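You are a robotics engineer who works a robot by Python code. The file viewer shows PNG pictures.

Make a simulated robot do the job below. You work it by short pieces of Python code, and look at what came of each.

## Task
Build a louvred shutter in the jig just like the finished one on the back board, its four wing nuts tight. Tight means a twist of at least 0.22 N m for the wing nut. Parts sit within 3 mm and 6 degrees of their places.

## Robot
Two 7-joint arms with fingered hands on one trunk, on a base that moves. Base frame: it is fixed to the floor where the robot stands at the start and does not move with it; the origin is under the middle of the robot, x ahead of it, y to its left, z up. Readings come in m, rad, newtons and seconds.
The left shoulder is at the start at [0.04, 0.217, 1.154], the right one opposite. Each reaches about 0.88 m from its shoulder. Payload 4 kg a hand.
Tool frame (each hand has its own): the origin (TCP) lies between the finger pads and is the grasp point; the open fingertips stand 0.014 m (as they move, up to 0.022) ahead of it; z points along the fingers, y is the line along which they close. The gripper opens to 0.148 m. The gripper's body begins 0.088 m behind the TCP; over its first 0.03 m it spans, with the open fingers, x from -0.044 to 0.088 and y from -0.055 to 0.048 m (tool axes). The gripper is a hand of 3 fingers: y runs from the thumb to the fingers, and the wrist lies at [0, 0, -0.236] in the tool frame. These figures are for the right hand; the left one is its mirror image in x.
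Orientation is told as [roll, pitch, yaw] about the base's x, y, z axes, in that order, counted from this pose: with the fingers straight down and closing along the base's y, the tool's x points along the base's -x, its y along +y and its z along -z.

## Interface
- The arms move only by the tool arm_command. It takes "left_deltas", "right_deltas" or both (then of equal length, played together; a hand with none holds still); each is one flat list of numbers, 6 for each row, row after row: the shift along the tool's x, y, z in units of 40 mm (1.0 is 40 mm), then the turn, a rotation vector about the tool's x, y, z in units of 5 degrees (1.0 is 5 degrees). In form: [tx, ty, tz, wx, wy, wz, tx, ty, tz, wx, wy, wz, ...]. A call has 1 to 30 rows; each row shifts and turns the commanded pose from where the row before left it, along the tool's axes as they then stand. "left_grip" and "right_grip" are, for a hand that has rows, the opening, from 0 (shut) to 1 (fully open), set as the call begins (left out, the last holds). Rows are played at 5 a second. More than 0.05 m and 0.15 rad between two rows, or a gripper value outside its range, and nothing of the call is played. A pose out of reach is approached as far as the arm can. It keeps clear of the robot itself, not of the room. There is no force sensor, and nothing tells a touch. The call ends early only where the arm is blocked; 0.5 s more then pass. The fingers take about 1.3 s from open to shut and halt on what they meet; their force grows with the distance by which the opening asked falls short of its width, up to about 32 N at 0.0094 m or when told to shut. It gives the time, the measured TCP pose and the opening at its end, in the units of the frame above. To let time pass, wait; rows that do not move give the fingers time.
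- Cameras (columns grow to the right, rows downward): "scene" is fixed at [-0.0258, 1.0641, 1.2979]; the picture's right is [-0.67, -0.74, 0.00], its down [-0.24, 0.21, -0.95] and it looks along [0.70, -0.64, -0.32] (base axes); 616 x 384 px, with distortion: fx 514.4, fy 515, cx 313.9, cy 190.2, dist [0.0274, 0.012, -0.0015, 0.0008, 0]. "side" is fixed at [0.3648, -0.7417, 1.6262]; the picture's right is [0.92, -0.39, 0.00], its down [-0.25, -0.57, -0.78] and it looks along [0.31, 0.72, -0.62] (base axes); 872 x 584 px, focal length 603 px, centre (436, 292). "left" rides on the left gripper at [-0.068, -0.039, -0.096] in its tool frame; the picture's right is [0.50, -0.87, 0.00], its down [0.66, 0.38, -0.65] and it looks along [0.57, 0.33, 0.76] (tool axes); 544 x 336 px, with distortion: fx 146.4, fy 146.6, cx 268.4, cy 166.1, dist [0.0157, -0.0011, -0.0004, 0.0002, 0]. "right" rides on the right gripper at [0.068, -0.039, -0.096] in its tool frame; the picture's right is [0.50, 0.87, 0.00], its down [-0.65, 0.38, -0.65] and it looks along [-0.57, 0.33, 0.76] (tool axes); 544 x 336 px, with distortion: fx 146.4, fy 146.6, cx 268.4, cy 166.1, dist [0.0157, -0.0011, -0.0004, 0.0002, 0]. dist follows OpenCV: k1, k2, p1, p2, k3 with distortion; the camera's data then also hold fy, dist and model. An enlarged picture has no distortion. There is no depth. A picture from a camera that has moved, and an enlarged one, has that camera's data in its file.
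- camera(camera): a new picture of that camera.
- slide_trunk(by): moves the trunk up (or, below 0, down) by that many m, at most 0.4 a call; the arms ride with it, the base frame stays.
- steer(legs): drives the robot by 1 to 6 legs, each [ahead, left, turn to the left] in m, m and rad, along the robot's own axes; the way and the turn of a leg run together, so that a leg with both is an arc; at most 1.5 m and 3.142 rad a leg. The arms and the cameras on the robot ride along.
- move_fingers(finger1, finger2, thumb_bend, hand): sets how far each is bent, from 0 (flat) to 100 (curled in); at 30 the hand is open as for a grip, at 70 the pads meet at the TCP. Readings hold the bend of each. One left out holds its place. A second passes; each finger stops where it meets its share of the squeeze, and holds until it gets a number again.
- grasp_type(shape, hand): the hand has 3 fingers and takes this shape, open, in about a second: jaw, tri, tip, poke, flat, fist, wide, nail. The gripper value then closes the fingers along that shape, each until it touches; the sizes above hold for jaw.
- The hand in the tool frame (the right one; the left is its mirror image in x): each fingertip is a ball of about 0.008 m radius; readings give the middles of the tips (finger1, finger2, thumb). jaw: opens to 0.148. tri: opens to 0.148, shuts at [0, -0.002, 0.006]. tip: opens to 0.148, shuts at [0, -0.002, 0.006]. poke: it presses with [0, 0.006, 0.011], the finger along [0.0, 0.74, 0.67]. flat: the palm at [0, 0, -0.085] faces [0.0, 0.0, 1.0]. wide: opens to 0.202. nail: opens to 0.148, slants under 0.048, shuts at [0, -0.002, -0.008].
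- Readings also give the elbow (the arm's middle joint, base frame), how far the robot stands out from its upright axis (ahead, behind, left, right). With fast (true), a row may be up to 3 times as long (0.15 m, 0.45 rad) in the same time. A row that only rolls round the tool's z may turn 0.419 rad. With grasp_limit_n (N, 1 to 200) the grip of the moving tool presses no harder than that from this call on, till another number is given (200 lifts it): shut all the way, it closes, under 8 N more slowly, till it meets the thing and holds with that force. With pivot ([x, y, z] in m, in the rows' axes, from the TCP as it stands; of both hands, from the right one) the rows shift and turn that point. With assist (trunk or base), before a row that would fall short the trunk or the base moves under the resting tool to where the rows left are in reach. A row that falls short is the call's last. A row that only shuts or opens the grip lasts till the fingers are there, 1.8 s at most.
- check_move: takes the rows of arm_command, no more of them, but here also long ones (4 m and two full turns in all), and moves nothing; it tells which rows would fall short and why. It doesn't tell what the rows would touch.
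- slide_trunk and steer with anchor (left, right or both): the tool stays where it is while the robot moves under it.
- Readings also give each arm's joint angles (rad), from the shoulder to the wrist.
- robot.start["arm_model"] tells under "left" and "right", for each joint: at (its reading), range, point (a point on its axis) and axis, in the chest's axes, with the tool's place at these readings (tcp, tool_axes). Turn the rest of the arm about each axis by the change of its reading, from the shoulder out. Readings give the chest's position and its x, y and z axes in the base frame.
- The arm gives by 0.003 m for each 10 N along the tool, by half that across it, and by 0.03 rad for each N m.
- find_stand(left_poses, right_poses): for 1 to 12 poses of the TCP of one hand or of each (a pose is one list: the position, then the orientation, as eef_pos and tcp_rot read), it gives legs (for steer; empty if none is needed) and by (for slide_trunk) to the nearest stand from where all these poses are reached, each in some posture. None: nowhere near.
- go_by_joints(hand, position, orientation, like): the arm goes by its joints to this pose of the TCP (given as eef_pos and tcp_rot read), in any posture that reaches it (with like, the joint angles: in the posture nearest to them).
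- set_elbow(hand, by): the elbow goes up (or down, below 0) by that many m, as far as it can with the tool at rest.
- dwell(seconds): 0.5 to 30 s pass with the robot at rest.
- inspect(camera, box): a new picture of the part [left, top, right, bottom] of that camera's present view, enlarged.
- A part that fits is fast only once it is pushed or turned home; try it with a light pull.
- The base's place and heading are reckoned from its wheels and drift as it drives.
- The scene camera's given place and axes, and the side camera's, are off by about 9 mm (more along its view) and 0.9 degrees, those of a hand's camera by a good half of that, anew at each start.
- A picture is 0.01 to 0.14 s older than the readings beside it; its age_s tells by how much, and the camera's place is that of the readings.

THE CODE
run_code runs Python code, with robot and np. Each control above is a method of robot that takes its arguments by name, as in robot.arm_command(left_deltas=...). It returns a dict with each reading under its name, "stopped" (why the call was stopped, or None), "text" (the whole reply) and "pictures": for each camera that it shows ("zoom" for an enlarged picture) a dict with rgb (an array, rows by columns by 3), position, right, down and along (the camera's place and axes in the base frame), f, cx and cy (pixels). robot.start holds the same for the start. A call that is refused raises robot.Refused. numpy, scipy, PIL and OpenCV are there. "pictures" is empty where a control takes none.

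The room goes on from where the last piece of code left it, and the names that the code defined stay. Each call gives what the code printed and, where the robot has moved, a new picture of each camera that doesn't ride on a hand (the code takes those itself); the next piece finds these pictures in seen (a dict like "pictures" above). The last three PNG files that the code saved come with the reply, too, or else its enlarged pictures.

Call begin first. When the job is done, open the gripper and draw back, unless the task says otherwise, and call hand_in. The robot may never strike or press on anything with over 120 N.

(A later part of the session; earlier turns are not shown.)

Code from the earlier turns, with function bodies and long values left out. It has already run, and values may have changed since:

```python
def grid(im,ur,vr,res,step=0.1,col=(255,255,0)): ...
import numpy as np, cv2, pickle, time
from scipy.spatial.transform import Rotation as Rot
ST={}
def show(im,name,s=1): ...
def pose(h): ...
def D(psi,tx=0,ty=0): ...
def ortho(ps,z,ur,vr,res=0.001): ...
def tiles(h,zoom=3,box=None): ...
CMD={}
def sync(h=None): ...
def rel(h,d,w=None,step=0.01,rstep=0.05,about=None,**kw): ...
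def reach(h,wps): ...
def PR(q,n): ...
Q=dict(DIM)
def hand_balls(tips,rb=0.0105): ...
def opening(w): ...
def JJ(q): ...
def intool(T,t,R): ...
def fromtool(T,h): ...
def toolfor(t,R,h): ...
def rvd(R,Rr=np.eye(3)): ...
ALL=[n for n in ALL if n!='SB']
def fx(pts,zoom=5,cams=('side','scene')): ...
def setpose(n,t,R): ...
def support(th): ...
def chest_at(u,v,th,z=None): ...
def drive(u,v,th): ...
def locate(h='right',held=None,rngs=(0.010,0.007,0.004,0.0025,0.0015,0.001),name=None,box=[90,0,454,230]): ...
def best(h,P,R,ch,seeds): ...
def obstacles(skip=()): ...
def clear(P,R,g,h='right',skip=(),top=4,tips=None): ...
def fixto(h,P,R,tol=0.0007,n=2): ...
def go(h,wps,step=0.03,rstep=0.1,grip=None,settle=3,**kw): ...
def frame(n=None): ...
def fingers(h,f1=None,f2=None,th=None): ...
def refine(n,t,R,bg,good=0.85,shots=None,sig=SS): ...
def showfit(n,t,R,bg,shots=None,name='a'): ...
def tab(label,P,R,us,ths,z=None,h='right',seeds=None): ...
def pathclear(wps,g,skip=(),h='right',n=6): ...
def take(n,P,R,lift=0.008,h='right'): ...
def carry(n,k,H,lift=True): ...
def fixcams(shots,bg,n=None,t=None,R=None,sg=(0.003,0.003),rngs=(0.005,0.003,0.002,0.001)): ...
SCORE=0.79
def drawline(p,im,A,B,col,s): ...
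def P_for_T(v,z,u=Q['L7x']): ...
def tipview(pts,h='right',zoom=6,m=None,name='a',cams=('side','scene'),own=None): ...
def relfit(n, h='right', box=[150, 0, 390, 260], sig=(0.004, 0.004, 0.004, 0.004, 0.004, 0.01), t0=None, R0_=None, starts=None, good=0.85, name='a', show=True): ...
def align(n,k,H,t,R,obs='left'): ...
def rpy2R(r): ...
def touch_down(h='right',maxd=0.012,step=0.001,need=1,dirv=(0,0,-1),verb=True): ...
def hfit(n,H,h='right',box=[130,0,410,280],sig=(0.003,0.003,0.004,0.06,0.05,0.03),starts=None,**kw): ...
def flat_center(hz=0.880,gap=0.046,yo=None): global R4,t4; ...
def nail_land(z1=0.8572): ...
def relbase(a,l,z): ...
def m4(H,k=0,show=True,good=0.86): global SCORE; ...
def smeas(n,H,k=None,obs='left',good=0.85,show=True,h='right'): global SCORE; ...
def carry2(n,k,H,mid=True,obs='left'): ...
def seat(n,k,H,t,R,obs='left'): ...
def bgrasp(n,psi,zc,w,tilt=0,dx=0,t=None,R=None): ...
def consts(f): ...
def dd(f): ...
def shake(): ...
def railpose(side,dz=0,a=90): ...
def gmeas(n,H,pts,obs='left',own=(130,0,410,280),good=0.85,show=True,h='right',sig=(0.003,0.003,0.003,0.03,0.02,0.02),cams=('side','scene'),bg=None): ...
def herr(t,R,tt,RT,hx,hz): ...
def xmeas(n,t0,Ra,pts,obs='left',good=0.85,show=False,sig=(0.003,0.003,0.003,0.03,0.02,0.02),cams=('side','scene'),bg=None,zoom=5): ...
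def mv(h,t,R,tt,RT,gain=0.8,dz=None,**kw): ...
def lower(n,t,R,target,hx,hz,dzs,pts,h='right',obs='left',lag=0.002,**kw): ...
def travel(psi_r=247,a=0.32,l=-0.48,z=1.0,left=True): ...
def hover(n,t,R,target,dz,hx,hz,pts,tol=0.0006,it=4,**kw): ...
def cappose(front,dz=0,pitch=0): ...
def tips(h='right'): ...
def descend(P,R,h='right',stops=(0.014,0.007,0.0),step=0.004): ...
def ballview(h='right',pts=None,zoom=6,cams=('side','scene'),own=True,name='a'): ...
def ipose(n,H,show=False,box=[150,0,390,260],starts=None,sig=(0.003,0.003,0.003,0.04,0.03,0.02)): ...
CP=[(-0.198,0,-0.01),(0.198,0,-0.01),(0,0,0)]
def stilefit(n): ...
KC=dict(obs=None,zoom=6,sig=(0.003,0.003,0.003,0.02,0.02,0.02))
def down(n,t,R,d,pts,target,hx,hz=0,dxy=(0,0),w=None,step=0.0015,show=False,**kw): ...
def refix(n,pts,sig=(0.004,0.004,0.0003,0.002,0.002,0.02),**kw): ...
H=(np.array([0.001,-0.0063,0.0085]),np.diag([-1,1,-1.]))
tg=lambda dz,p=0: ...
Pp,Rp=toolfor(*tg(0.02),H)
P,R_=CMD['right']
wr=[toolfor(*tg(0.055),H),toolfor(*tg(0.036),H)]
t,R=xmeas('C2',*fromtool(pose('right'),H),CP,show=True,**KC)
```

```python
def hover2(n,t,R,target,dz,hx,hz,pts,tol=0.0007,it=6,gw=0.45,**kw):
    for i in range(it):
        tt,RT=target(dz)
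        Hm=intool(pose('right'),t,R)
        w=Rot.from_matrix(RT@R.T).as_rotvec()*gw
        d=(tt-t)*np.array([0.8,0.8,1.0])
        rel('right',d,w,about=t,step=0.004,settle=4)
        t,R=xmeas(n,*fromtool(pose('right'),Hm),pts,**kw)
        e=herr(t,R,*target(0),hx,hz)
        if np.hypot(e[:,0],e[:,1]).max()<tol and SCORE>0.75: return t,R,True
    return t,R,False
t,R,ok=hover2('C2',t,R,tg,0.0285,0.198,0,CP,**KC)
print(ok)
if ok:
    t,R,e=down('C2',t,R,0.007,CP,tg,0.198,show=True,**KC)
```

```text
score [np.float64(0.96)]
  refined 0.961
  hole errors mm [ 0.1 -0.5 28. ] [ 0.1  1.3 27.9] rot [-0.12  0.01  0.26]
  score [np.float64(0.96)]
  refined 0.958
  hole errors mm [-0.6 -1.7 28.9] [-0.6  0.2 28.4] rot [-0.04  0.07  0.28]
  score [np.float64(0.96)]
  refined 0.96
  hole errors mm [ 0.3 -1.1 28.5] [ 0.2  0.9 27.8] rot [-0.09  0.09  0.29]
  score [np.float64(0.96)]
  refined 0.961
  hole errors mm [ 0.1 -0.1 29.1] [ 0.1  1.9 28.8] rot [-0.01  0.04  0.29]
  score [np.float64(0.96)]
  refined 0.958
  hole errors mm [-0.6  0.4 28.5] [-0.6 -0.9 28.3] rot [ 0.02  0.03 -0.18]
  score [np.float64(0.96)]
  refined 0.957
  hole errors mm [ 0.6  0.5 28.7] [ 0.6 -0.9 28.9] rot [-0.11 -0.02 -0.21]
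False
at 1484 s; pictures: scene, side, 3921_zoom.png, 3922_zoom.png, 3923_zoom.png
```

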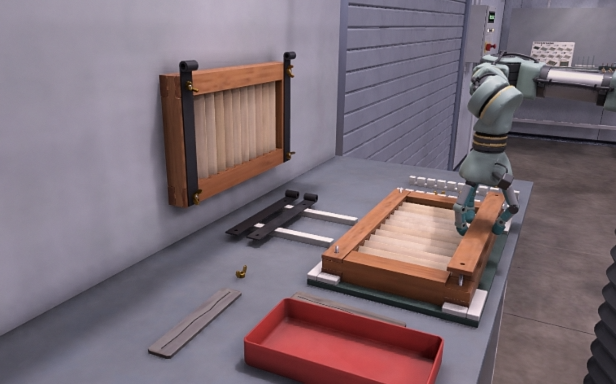

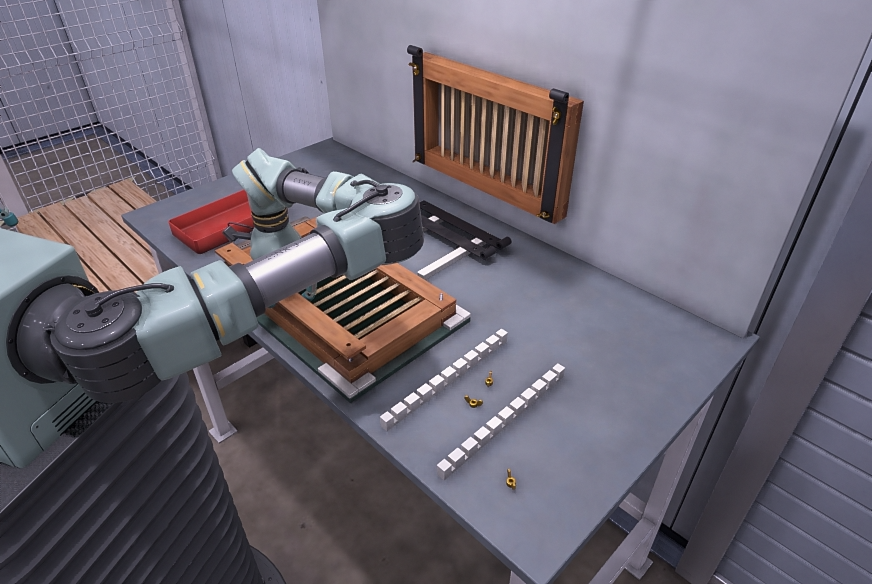

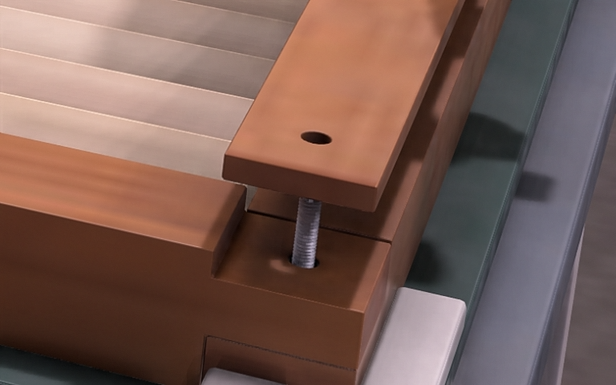

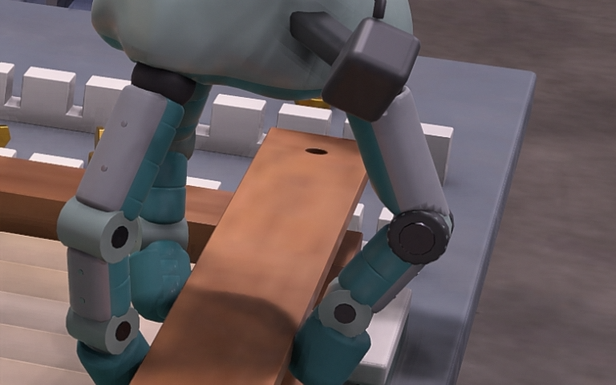

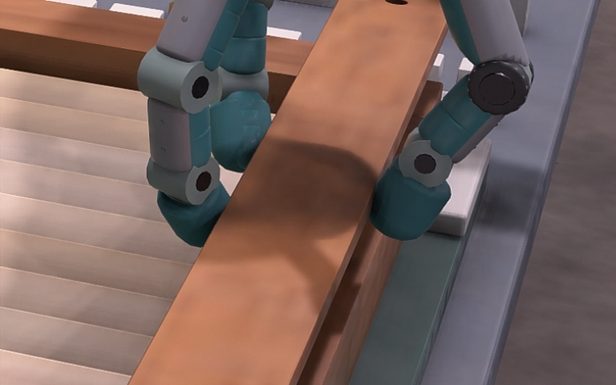

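```python
t,R,e=down('C2',t,R,0.007,CP,tg,0.198,dxy=(-0.0003,0.0002),**KC)
if e[:,2].max()<0.0235:
    t,R,e=down('C2',t,R,0.009,CP,tg,0.198,dxy=(0,-0.0006),**KC)
    if abs(e[0,2]-e[1,2])<0.004:
        t,R,e=down('C2',t,R,e[:,2].mean()-0.007,CP,tg,0.198,dxy=(0,-0.0003),**KC)
showfit('C2',t,R,frame('C2'))
```

```text
score [np.float64(0.97)]
  refined 0.968
  hole errors mm [ 0.1  0.7 21. ] [ 0.1 -0.8 21.2] rot [-0.03 -0.02 -0.21]
  pred z 21.7 [[0.0335, 0.0192, 0.0048], [-0.0319, 0.0198, 0.0066], [-0.0003, -0.032, 0.0064]]
  score [np.float64(0.49)]
  refined 0.741
  refined 0.738
  hole errors mm [-1.5 -3.1 12.5] [-1.5  0.2 11.2] rot [0.27 0.19 0.48]
  pred z 11.2 [[0.0335, 0.0192, 0.0048], [-0.0319, 0.0198, 0.0066], [-0.0003, -0.032, 0.0064]]
  score [np.float64(0.95)]
  refined 0.946
  hole errors mm [-0.6 -1.   7.7] [-0.6 -0.7  7.8] rot [-0.05 -0.02  0.05]
  pred z 8.3 [[0.0335, 0.0192, 0.0048], [-0.0319, 0.0198, 0.0066], [-0.0003, -0.032, 0.0064]]
at 1490 s; pictures: scene, side, a.png
```

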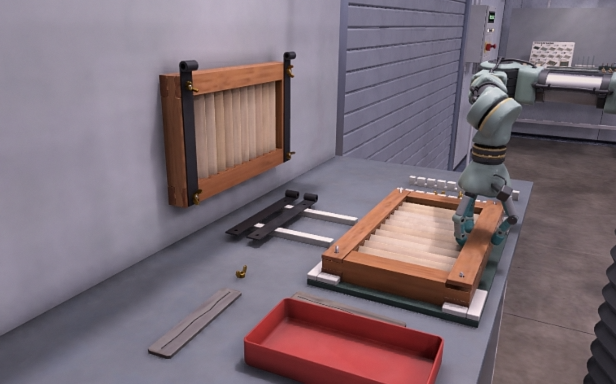

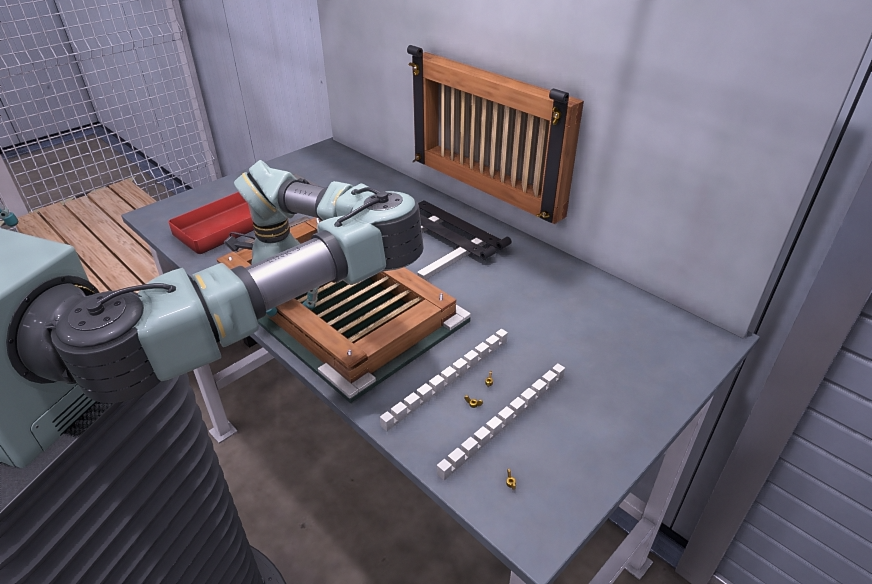

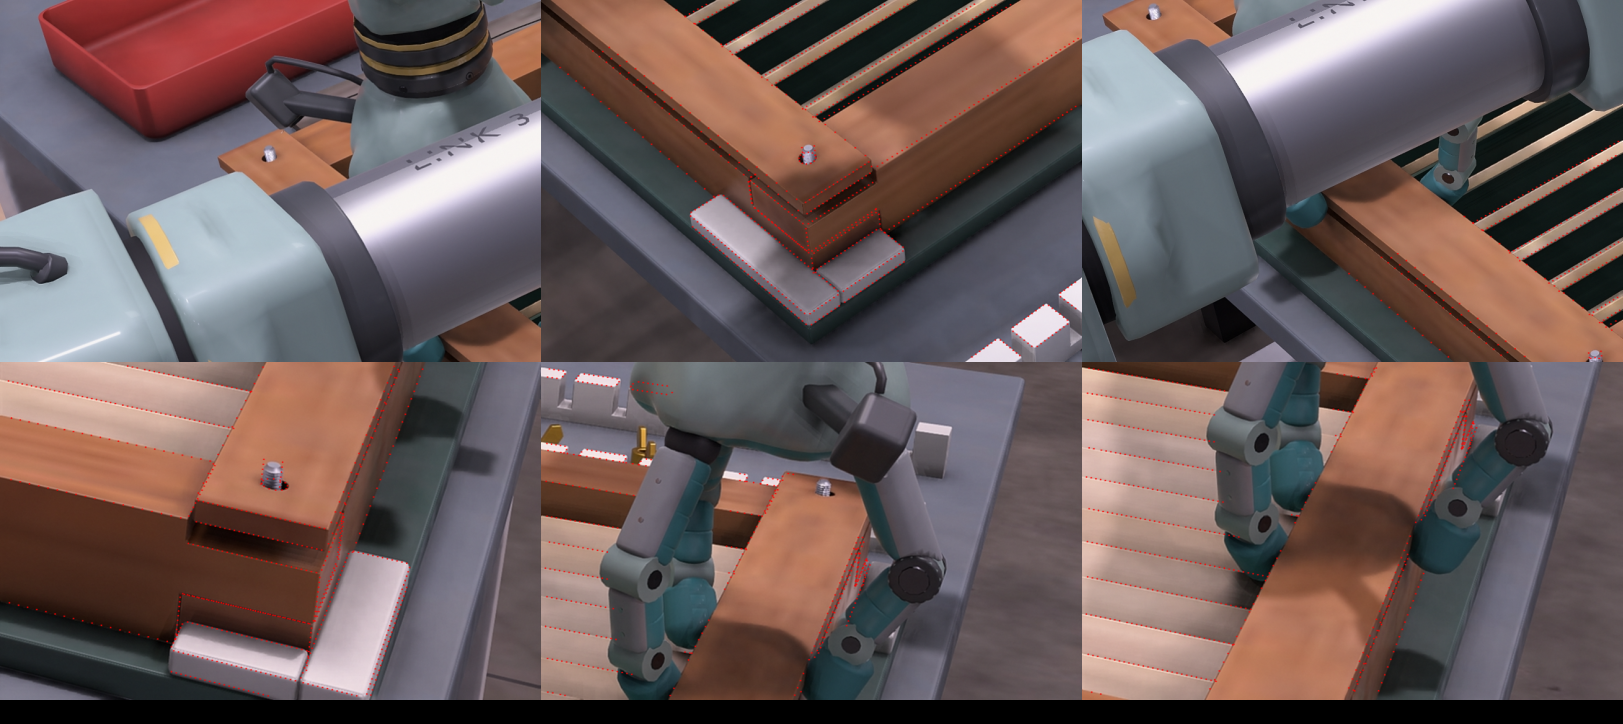

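```python
rel('right',(0,0,-0.001))
fingers('right',52,52,50)
rel('right',(0,0,0.07),step=0.008)
t,R=xmeas('C2',*tg(0),CP,show=True,**KC)
e=herr(t,R,*tg(0),0.198,0)
```

```text
fingers [53.0, 55.0, 50.0] [[34.3, 20.5, 8.7], [-30.6, 18.5, 5.5], [0.4, -45.1, 5.6]]
  score [np.float64(0.89)]
  refined 0.887
  hole errors mm [ 0.8 -1.   0.6] [ 0.8 -1.1  0.7] rot [-0.16 -0.01 -0.01]
at 1495 s; pictures: scene, side, a.png
```

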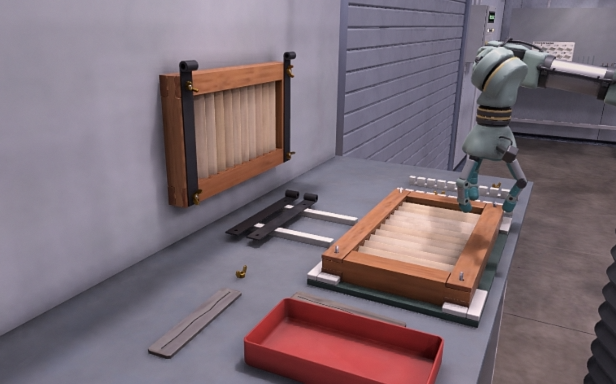

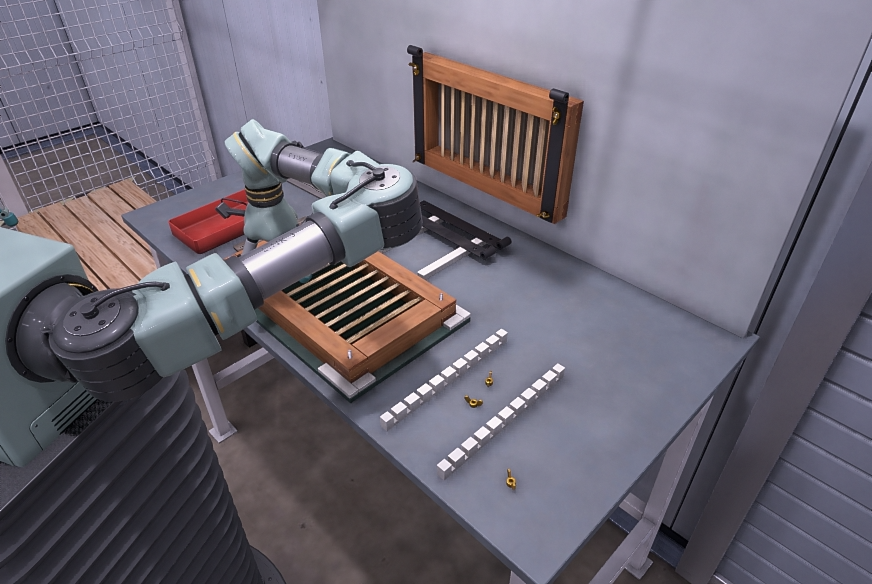

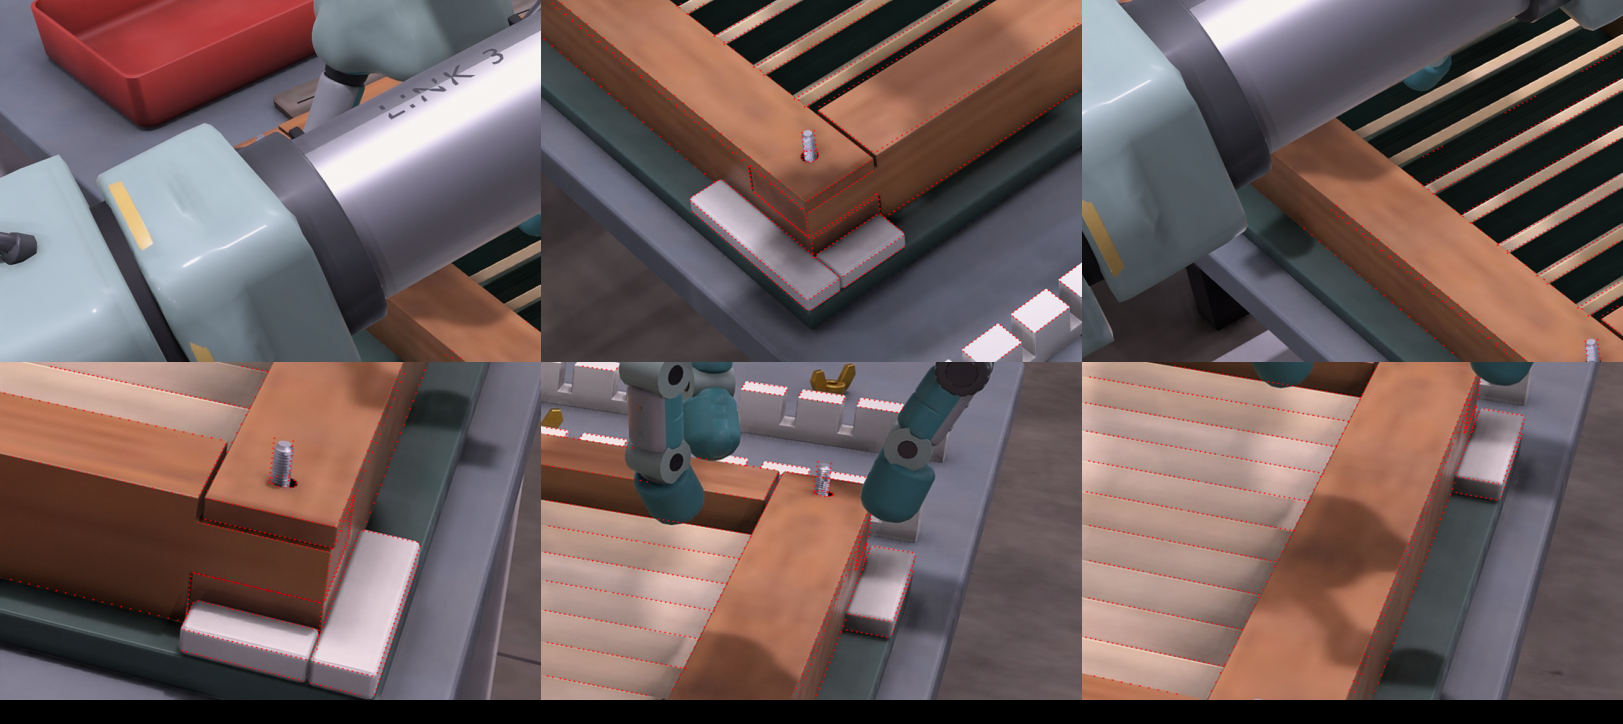

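```python
setpose('C2',t,R)
sync()
go('right',[(np.array([0.0,0.52,1.0]),D(80)),(np.array([0.25,0.55,1.02]),D(0)),(np.array([0.42,0.45,1.05]),D(290))],rstep=0.12)
print(ST['right_elbow'],ST['right_joint angles'])
ps=tiles('side',zoom=3,box=[190,190,530,410])
ur=(-0.26,0.26);vr=(0.44,0.76)
im=ortho(ps,0.9045,ur,vr,0.0004)
show(grid(im,ur,vr,0.0004,step=0.1),'a')
ur=(-0.2,0.2);vr=(0.75,1.03)
im=ortho(ps,0.8668,ur,vr,0.0004)
show(grid(im,ur,vr,0.0004,step=0.05),'b')
SL=['L4','L1','L3','L2','L6','L5','L7','L8','L9','L10']
sh=fx([np.array([x,y,0.895]) for x in (-0.1,0,0.1) for y in (0.55,0.66)],zoom=6)
for k,n in enumerate(SL):
    t0,Ra=PR(Q,n)
    a=refine(n,t0,Ra,frame(n),0.8,shots=sh,sig=(0.001,0.0001,0.002,0.01,0.01,0.01))
    print(k,n,np.round((a[1]-t0)*1000,1),rvd(Ra.T@a[2]))
```

```text
[0.4334, -0.4499, 1.1654] [1.806, 1.831, -1.323, 2.157, -2.442, 2.641, -0.642]
  refined 0.951
0 L4 [-0.4 -0.   0.2] [0.87 0.03 0.06]
  refined 0.953
1 L1 [-0.4 -0.   0.2] [0.92 0.02 0.03]
  refined 0.958
2 L3 [-0.4 -0.   0.2] [0.97 0.04 0.06]
  refined 0.957
3 L2 [-0.4 -0.   0.2] [1.04 0.03 0.04]
  refined 0.953
4 L6 [-0.   0.  -0.1] [0.4  0.02 0.05]
  refined 0.96
5 L5 [-0.   0.  -0.1] [0.44 0.04 0.06]
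  refined 0.982
6 L7 [ 0.  0. -0.] [0.61 0.02 0.02]
  refined 0.898
7 L8 [-0.2 -0.  -0.2] [-0.36  0.01 -0.  ]
  refined 0.988
8 L9 [-0.1  0.  -0.1] [0.29 0.15 0.28]
  refined 1.0
9 L10 [-0.2 -0.  -0.2] [ 0.    0.01 -0.01]
at 1501 s; pictures: scene, side, a.png, b.png
```

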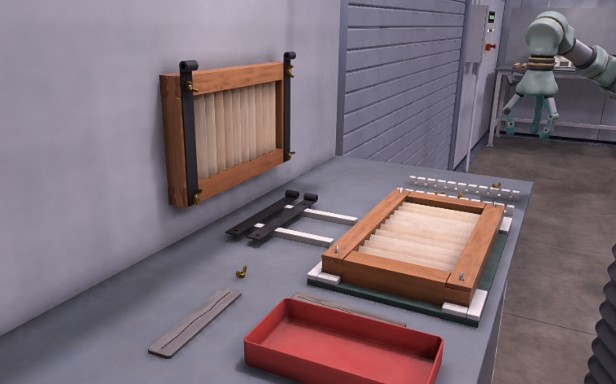

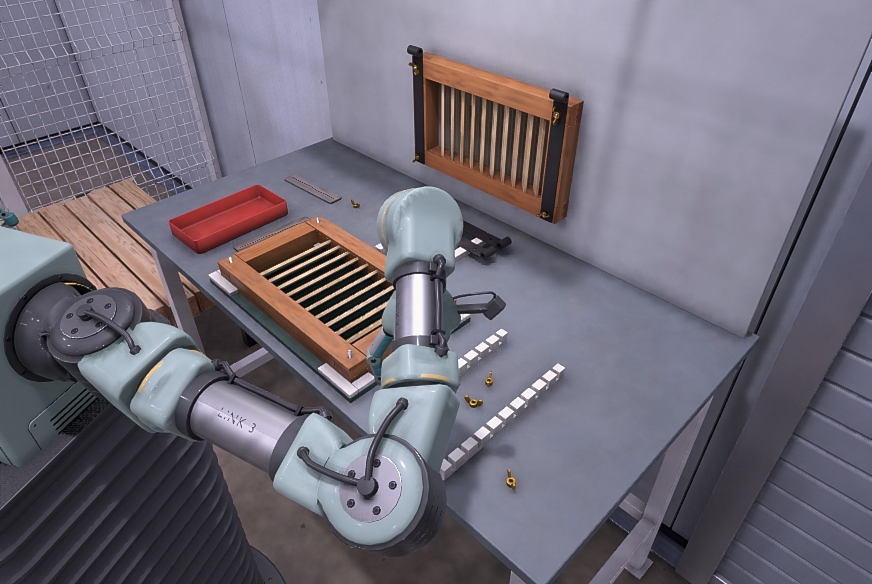

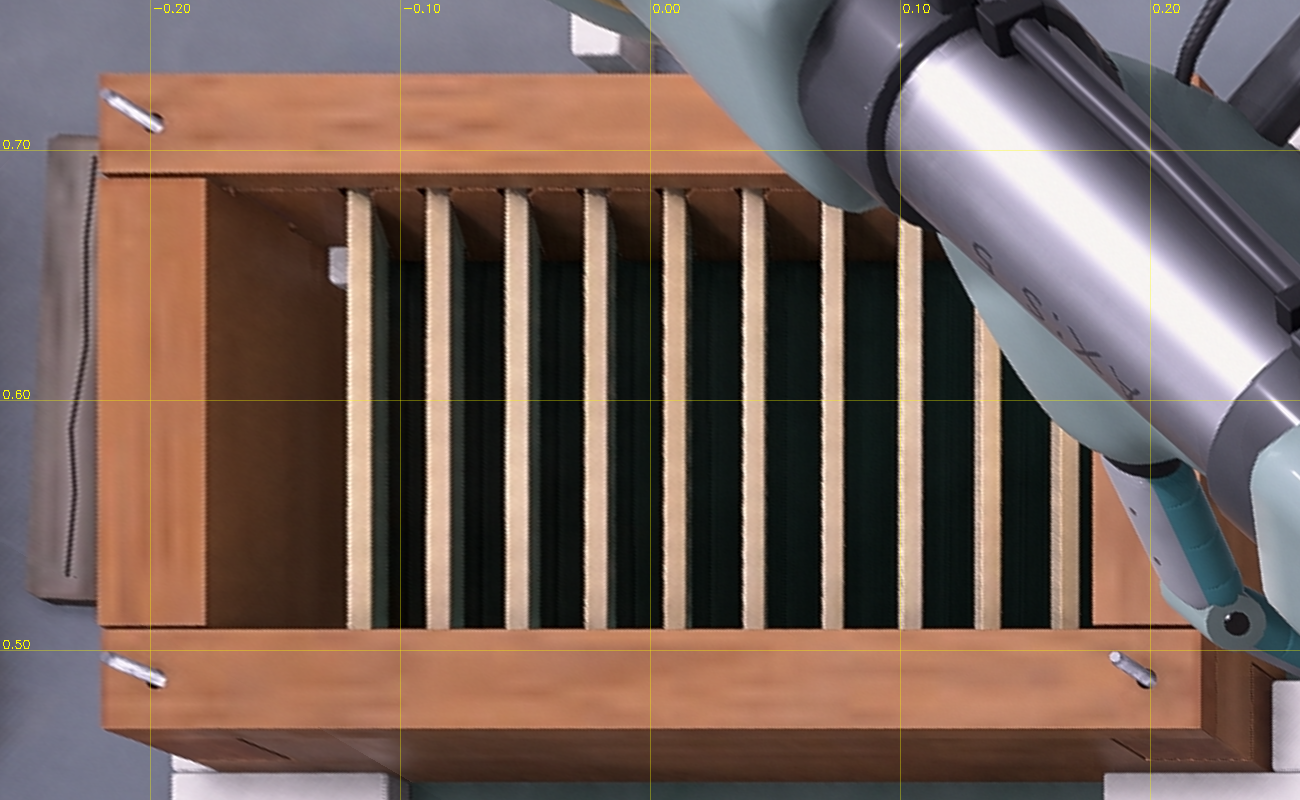

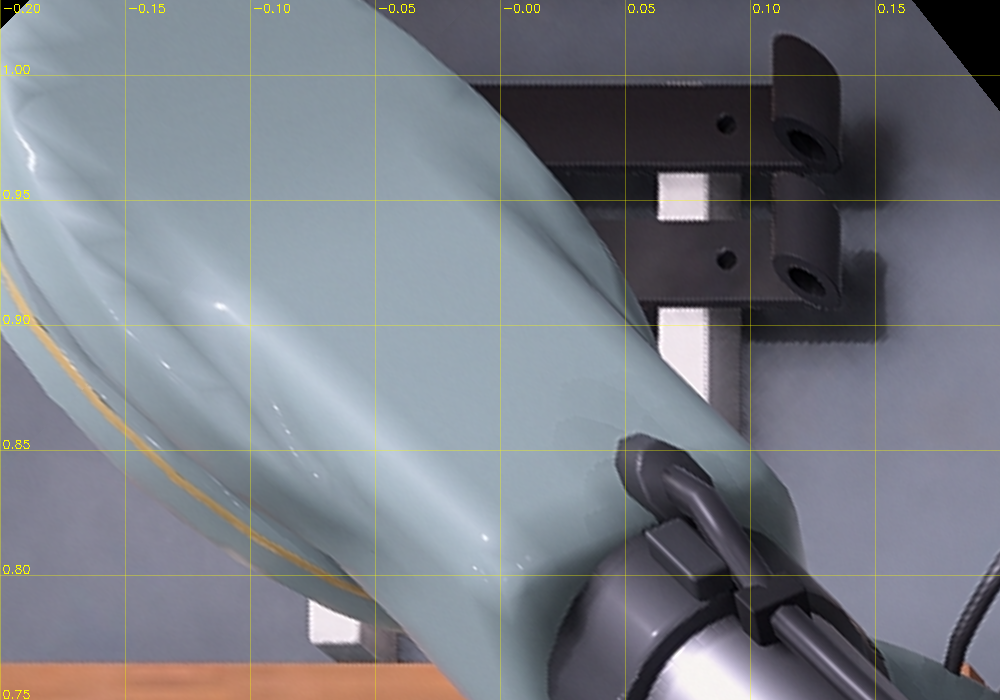

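```python
Pg,Rg=bgrasp('P1',270,0.001,0.032,0,dx=0.03)
print(Pg)
tp=np.array([[0.0277,0.016,0.006],[-0.0277,0.016,0.006],[0,-0.0375,0.006]])
dd(hand_balls); dd(clear)
Pa=Pg+np.array([0,0.9133-Pg[1],0])
print(clear(Pa,Rg,opening(0.032),tips=tp,top=6))
print(clear(Pg,Rg,opening(0.037),top=6))
tab('pick P1',Pg,Rg,[-0.2,-0.1,0,0.1],[30,40,50,60])
for o in obstacles():
    if o[0].startswith('model') or o[0]=='P1': print(o[0],np.round(o[1],4),np.round(o[3],4))
```

```text
[0.0121 0.9163 0.8723]
hand_balls =>out; np array|self tips () =>tips; np sign|self tips 0 0 tips 1 0 - () =>mir; np array|self 0.866 mir * 0.5 0 () np array|self -0.866 mir * 0.5 0 () np array|self (0, -1.0, 0) () =>dirs; np array|self (0, 0, 1.0) () =>Z; (0.0, 0.01, 0.0277, 0.0406, 0.082, 0.12) =>rr; zip tips, dirs () =>tp, d; tp, d @ =>r; d np interp|self r, rr (0.035, 0.0415, 0.053, 0.0595, 0.065, 0.075) () * Z np interp|self r, rr (-0.039, -0.039, -0.042, -0.044, -0.047, -0.055) () * + =>mid; d np interp|self r, rr (0.018, 0.027, 0.044, 0.0525, 0.078, 0.105) () * Z np interp|self r, rr (-0.009, -0.009, -0.01, -0.012, -0.016, -0.02) () tp 2 + 0.006 - * + =>dis; d 0.037 * Z -0.088 * + mid, dis tp =>pts; range 3 () =>k; np linspace|self 0 1 (9, 7, 5) k () =>f, out; append|self np r_ pts, k pts, k 1 + pts, k - f * + rb (0.002, 0.0005, -0.001) k + () out append|self (0, 0, -0.122, 0.042) () np array|self out ()
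clear hand_balls tips tips_for g, h () tips 0.0088 () =>b, h; 'right' bool(==) 1 -1 =>s; np vstack|self b, s 0.075 * -0.043 -0.105 0.022 (0, 0, -0.17, 0.04) (0, 0, -0.236, 0.062) () =>b, b; None None None 3 R T @ np array|self P () + =>C; =>res; obstacles skip () =>n; =>c, Rb; =>hh; np abs|self C, c - Rb @ () hh - =>d; np linalg norm|self np maximum|self d 0 () 1 ('axis',) () np minimum|self d max|self 1 () 0 () + b None None 3 - =>sd; min res get|self n 9 () sd min|self () () res, n =>; sorted res items|self () <code object <lambda> at 0x7f30306b2b10, file "<string>", line 26> ('key',) () None top n v =>n; =>v; n round float v () 1000 * 1 () =>v; =>n; =>v; =>n;
[('P2', 0.4), ('P1', 2.6), ('bench', 8.5), ('model', 49.7), ('modelnuts', 78.0), ('wall', 97.0)]
[('P2', -0.5), ('P1', 1.7), ('bench', 8.5), ('model', 46.7), ('modelnuts', 76.6), ('wall', 95.1)]
pick P1  cols th [30, 40, 50, 60]
  u -0.2 0.75/0.78  0.84/1.03  0.88/1.20  0.66/1.31
  u -0.1 0.74/0.77  0.85/1.06  0.79/1.26  0.74/1.41
  u 0 0.52/0.55  0.83/0.95  0.81/1.21  0.79/1.40
  u 0.1    --      0.62/0.66  0.84/1.03  0.79/1.28
Traceback (most recent call last):
  File "code244", line 10, in <module>
    if o[0].startswith('model') or o[0]=='P1': print(o[0],np.round(o[1],4),np.round(o[3],4))
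                                                          ~~~~~~~~^^^^^^^^
ValueError: setting an array element with a sequence. The requested array has an inhomogeneous shape after 2 dimensions. The detected shape was (3, 3) + inhomogeneous part.
at 1501 s; pictures: none, as the robot has not moved
```

```python
for o in obstacles():
    if o[0].startswith('model') or o[0]=='P1': print(o[0],np.round(o[1][0],4),np.round(o[1][2],4))
go('right',[(relbase(0.35,-0.45,1.03),D(275))])
drive(0.0,0.41-support(50),50)
go('right',[(np.array([0.03,0.80,1.0]),D(275))])
_=locate('right')
fingers('right',57,57,54)
Pa=np.array([0.0121,0.9123,0.8723])
print(reach('right',[(Pa,Rg)]))
go('right',[(Pa+np.array([0,0,0.028]),Rg)],step=0.015)
fixto('right',Pa+np.array([0,0,0.028]),Rg,n=1)
print(ST['right_elbow'],ST['right_joint angles'])
t,R,T=relfit('P1',box=[110,0,430,300],show=True)
print(pose('right')[0]-T[0])
t2,R2_=refix('P1',[(-0.11,0,0),(0.11,0,0)])
t3,R3_=refix('P2',[(-0.11,0,0),(0.11,0,0)])
```

```text
P1 [-0.0144  0.9243  0.8669] [0.1314 0.0161 0.0016]
P1 [0.1321 0.9243 0.8773] [0.012  0.0161 0.012 ]
model [0.    1.05  1.075] [0.222 0.022 0.132]
modelnuts [-0.198  1.02   1.09 ] [0.022 0.018 0.15 ]
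modelnuts [0.198 1.02  1.09 ] [0.022 0.018 0.15 ]
base [-0.     0.174 49.889] None []
locate n 1794 med 0.30 shift [-0.19 -0.96 -0.13] base [-0.0003  0.1733 49.7607]
fingers [56.0, 56.0, 54.0] [[30.2, 17.7, 6.1], [-28.6, 16.9, 6.2], [0.2, -38.3, 5.3]]
(True, 'every row is in reach')
fixto [ 0.  -0.5 -0.6] [-1.   2.  -0.8]
[0.7317, 0.0638, 1.1546] [1.454, 1.222, -1.503, 1.257, -2.18, 1.838, 0.321]
  relfit [0.88] [-0.2 -0.2 -0.5] [0.05 0.1  0.04]
[ 0.0006 -0.0007 -0.0003]
  score [np.float64(0.78)]
  refined 0.788
  refined 0.785
P1 [-0.0178  0.9242  0.8654] [-0.04 -0.09 -0.14] moved [ 0.1 -0.   0.1]
  score [np.float64(0.88)]
  refined 0.877
P2 [-0.0179  0.9783  0.8654] [-0.09 -0.02 -0.03] moved [0.  0.1 0.1]
at 1513 s; pictures: scene, side, a.png
```

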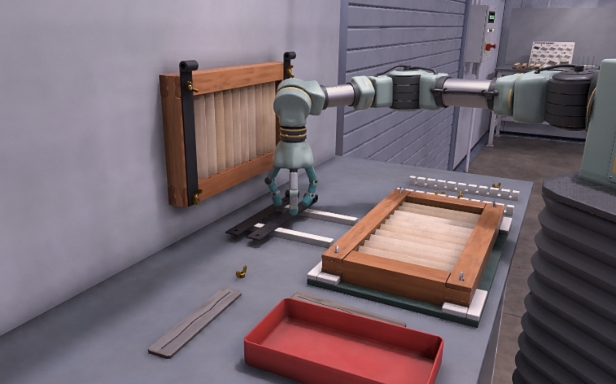

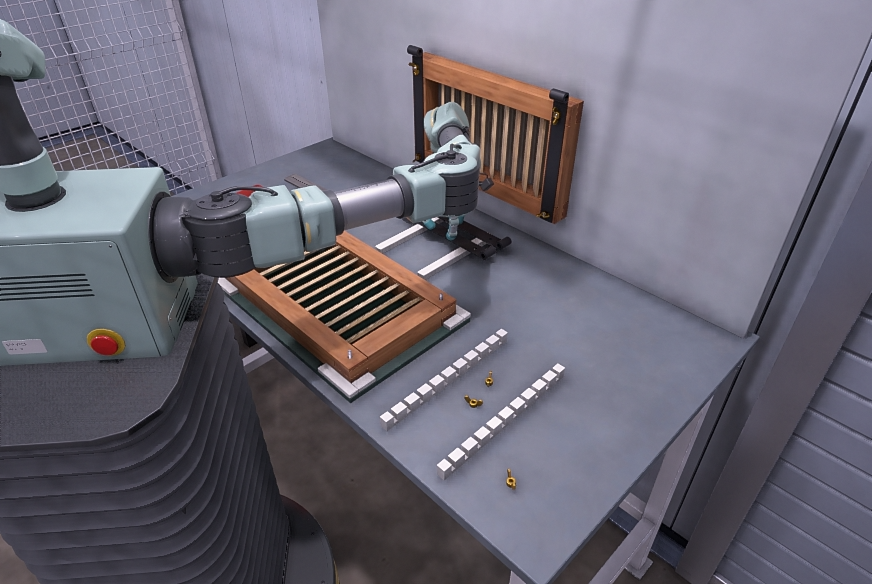

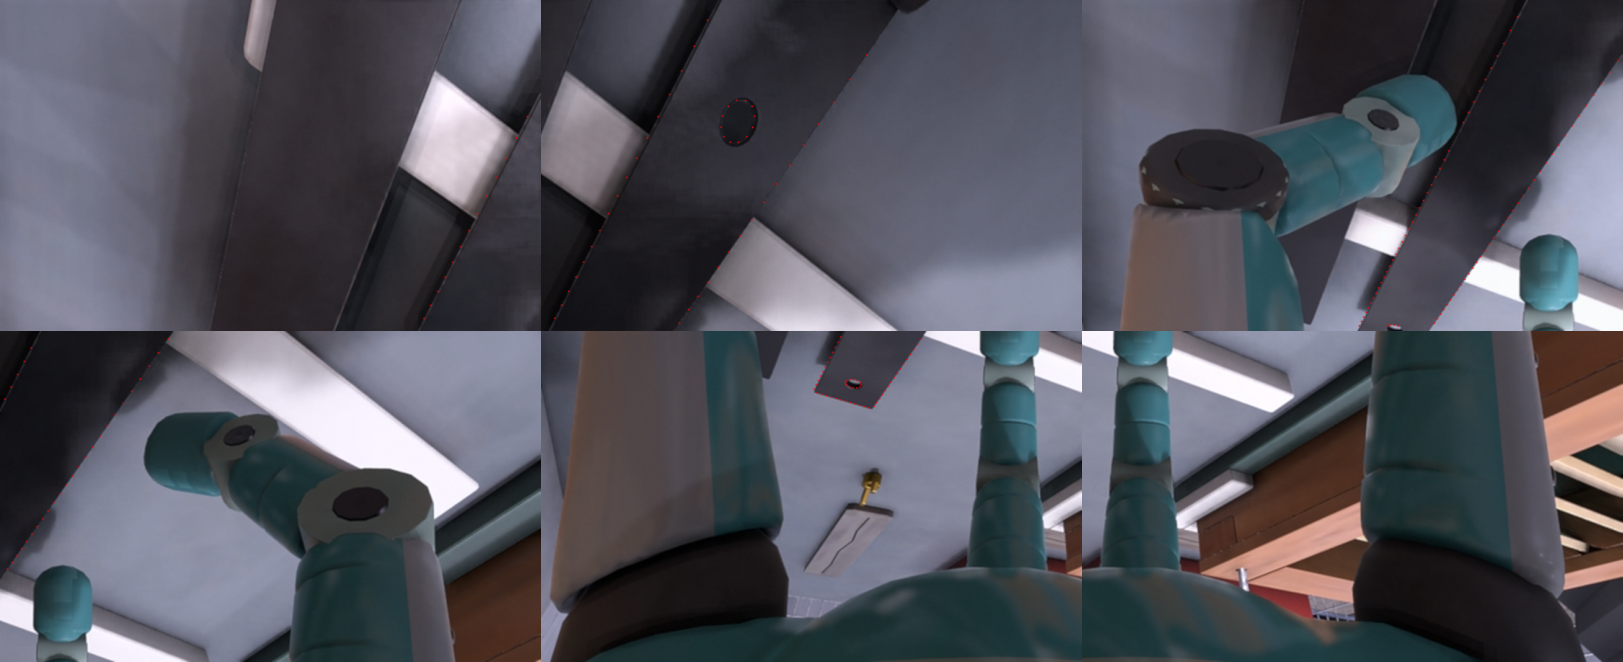

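```python
Pa=np.array([0.0121,0.9115,0.8720])
ok=descend(Pa,Rg,stops=(0.014,0.008,0.003,0.0),step=0.003)
ballview()
t,R,T=relfit('P1',box=[130,0,410,280],show=False)
print(np.round(intool(T,t,R)[0]*1000,1))
```

```text
at 0.014 [-0.2 -0.6  1.6] 
  at 0.008 [-1.1  0.3 -1.1] 
  at 0.003 [ 0.7 -0.3  0.5] 
  at 0.0 [-0.9 -0.3 -1.4] 
  relfit [0.87] [-0.2 -0.4 -0. ] [ 0.04  0.01 -0.11]
[-30.  -12.2   6.6]
at 1518 s; pictures: scene, side, a.png
```

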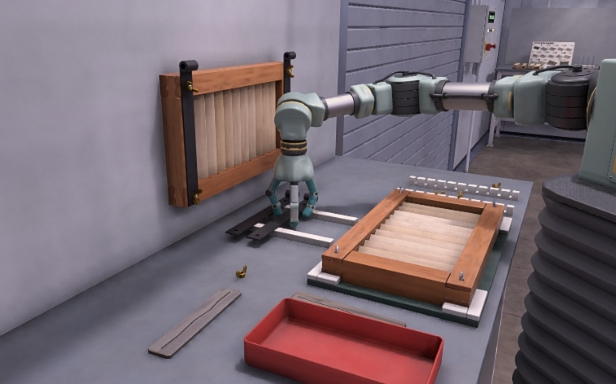

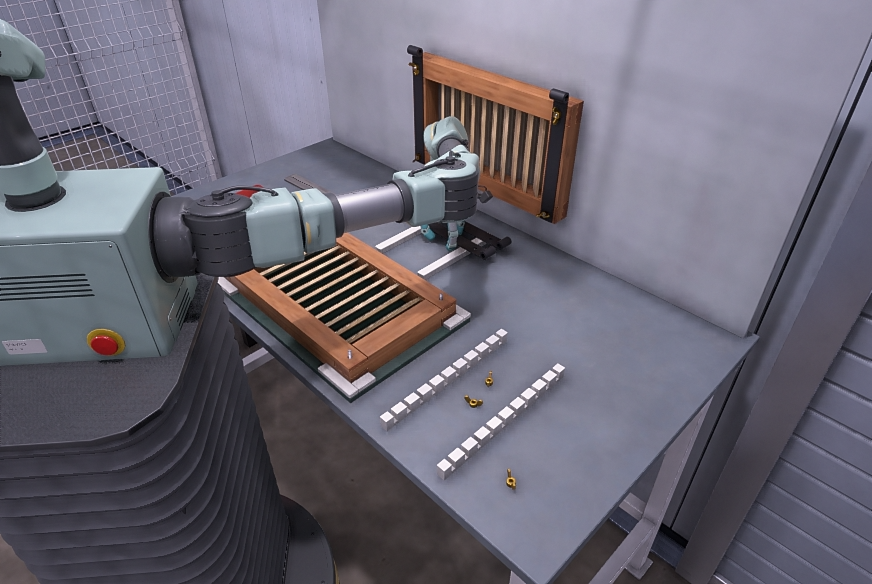

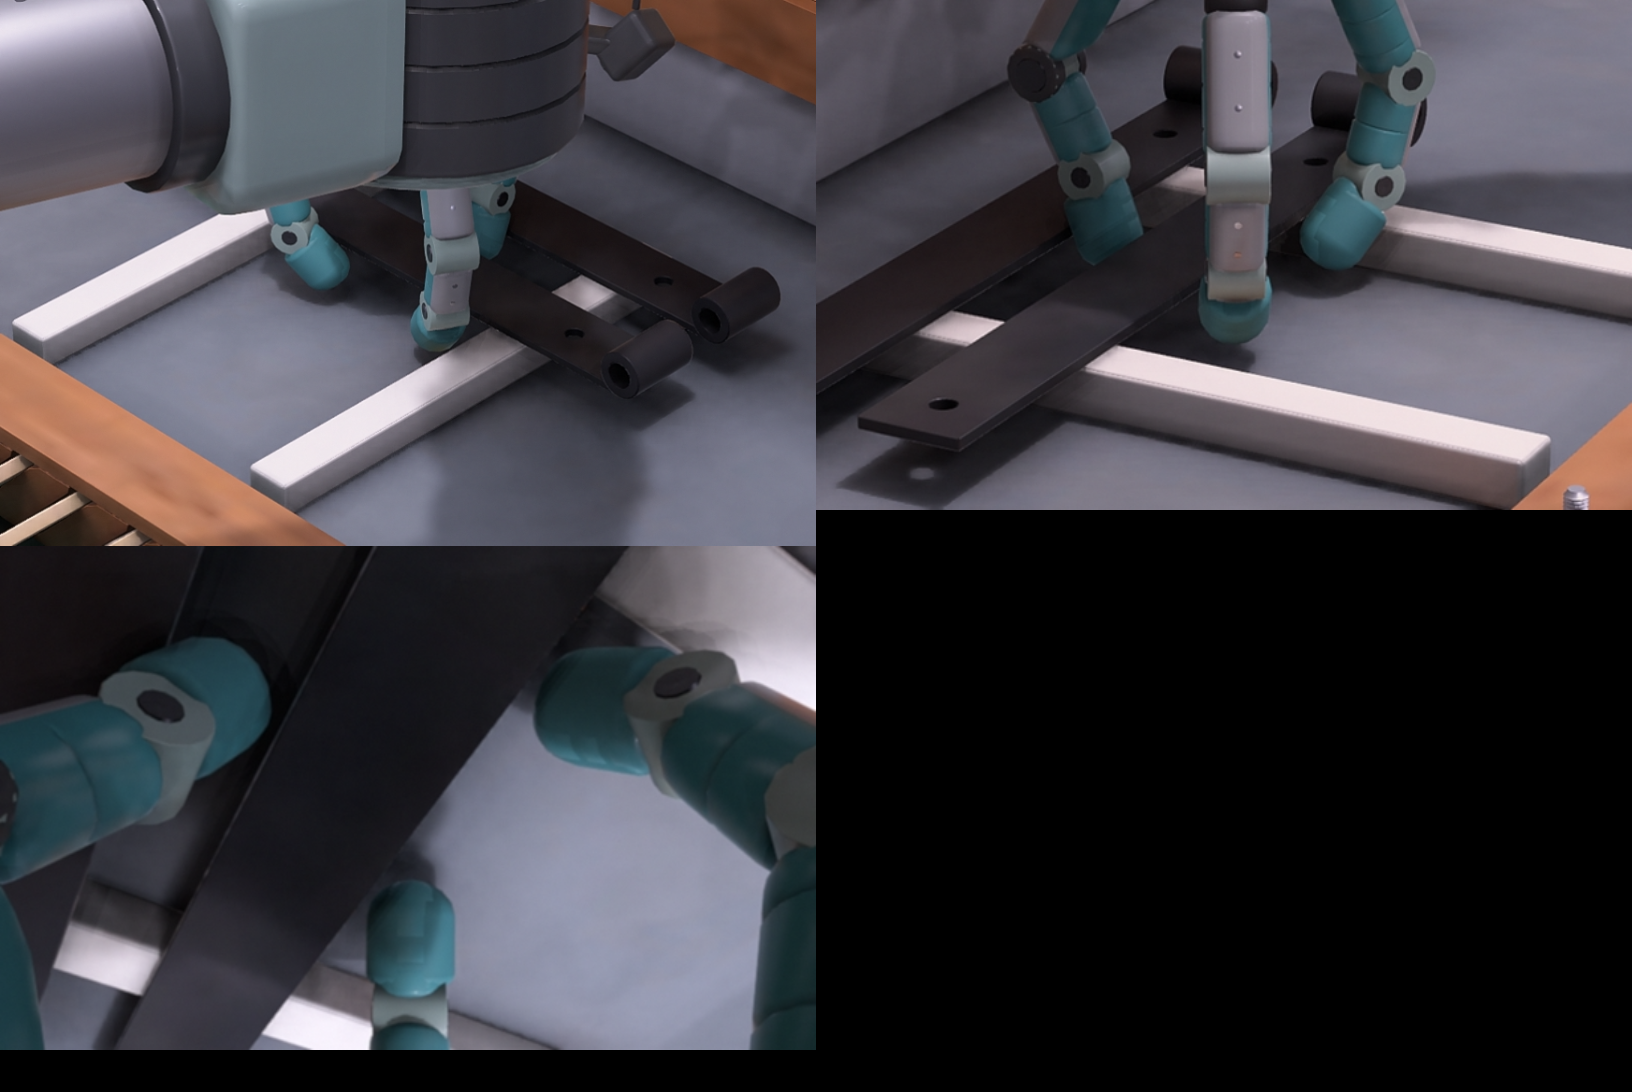

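```python
fingers('right',None,None,57.3)
fingers('right',None,None,60.7)
ALL.remove('P1')
rel('right',(0,0,0.006),step=0.002)
H=(np.array([-0.030,-0.0045,0.007]),np.diag([1,-1,-1.]))
H=ipose('P1',H,box=[130,0,410,280])
rel('right',(0,0,0.008),step=0.003)
H=ipose('P1',H,show=True,box=[130,0,410,280])
```

```text
fingers [56.0, 56.0, 57.0] [[30.2, 17.7, 6.1], [-28.6, 16.9, 6.2], [0.2, -33.6, 6.1]]
fingers [56.0, 55.0, 60.0] [[29.2, 16.4, 6.9], [-29.4, 16.9, 6.7], [-0.4, -26.0, 6.3]]
  relfit [0.91] [-0.6  0.8 -1.5] [-0.03  0.33 -0.49]
   H [-29.5  -4.8   9.1] [ 0.02 -0.48  0.42] [[0.0292, 0.0164, 0.0069], [-0.0294, 0.0169, 0.0067], [-0.0001, -0.027, 0.0054]]
  relfit [0.89] [ 0.5 -0.7  1.2] [ 0.78 -0.47  0.15]
   H [-30.   -4.7   9. ] [ 0.87 -0.2   0.27] [[0.0292, 0.0164, 0.0069], [-0.0294, 0.0169, 0.0067], [-0.0001, -0.027, 0.0054]]
at 1524 s; pictures: scene, side, a.png
```

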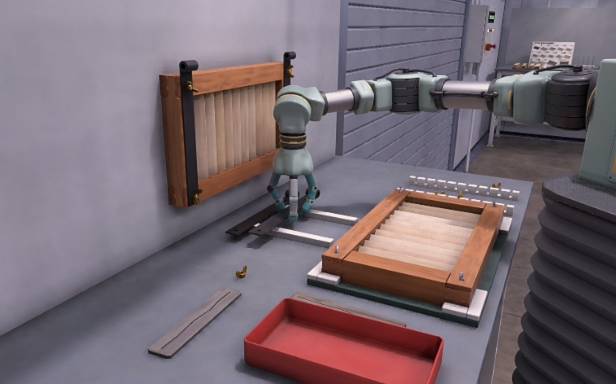

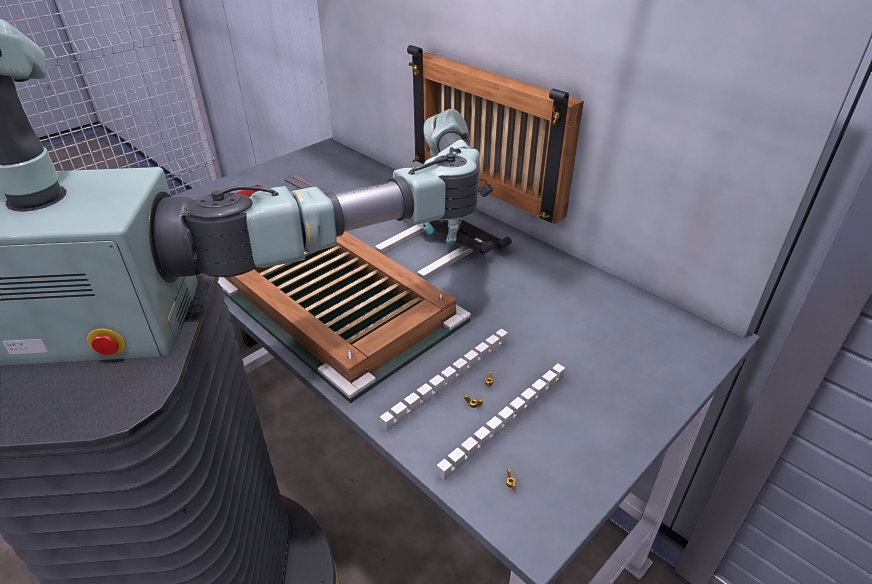

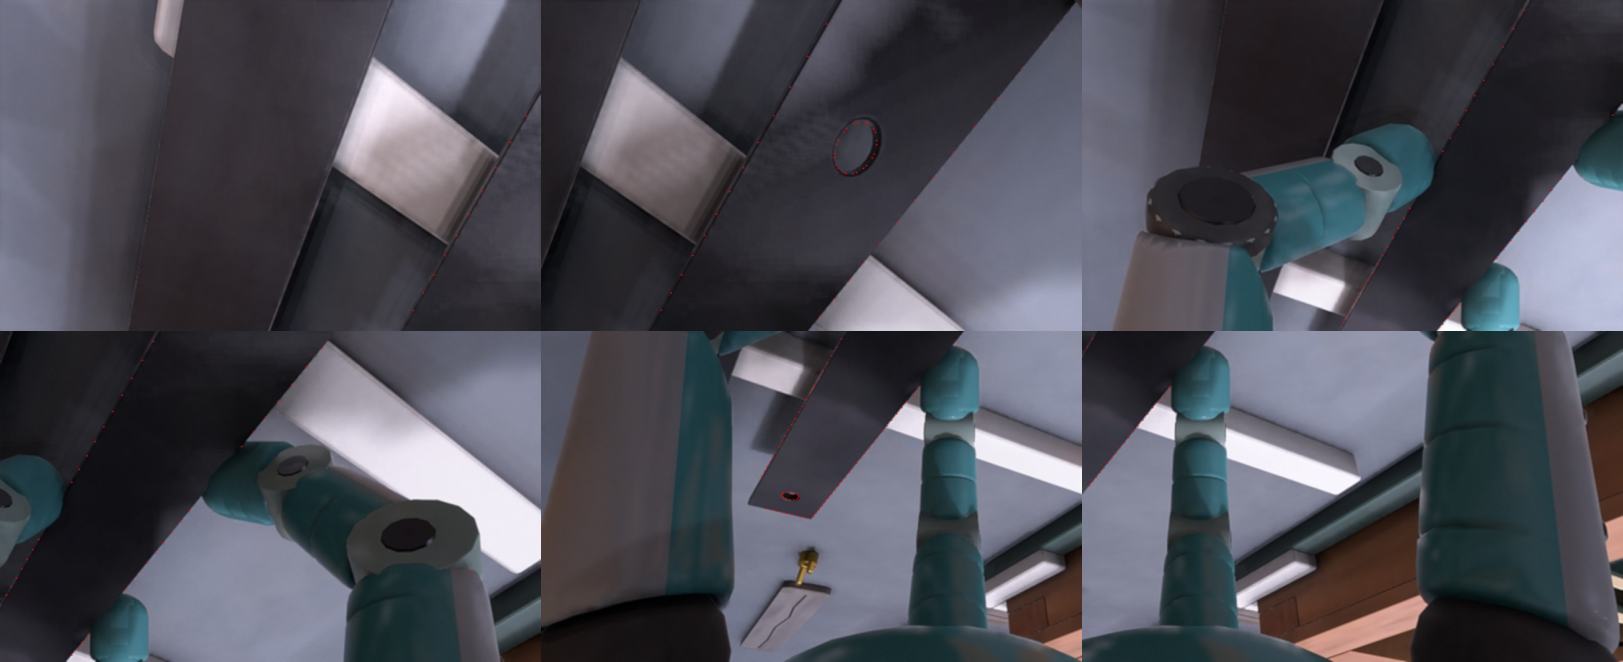

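```python
t,R=fromtool(pose('right'),H); print(t)
rel('right',(0,0,-(t[2]-0.8653)),step=0.003)
fingers('right',None,None,56)
t,R,T=relfit('P1',box=[130,0,410,280],show=False,t0=np.array([t[0],t[1]+0.001,0.8653]),R0_=np.eye(3))
h_=intool(T,t,R)[0]; print(np.round(h_*1000,1))
rel('right',(0,-0.001,-(h_[2]-0.0035)),step=0.002)
fingers('right',None,None,57.3)
fingers('right',None,None,60.7)
rel('right',(0,0,0.012),step=0.002)
H=(np.array([-0.030,-0.0047,0.006]),np.diag([1,-1,-1.]))
H=ipose('P1',H,show=True,box=[130,0,410,280])
```

```text
[-0.0205  0.9185  0.8772]
fingers [56.0, 56.0, 58.0] [[29.9, 17.3, 5.8], [-29.7, 16.7, 6.0], [-0.2, -30.4, 7.3]]
  relfit [0.91] [ 1.8  0.2 -0.5] [0.01 0.01 0.1 ]
[-30.   -7.3   9.3]
fingers [56.0, 56.0, 58.0] [[29.9, 17.3, 5.8], [-30.0, 17.3, 6.0], [0.2, -31.8, 7.6]]
fingers [58.0, 57.0, 56.0] [[27.8, 12.6, 6.7], [-30.0, 12.8, 4.7], [-0.2, -30.2, 5.0]]
  relfit [0.51, 0.5, 0.46, 0.45, 0.45, 0.38, 0.23, 0.2, 0.2] [-1.   5.8  8.1] [-3.42  2.82 -2.7 ]
   H [-30.2  -9.8  -0.6] [-3.41 -2.95  2.61] [[0.0278, 0.0126, 0.0067], [-0.03, 0.0128, 0.0047], [-0.0004, -0.0307, 0.0037]]
at 1533 s; pictures: scene, side, a.png
```

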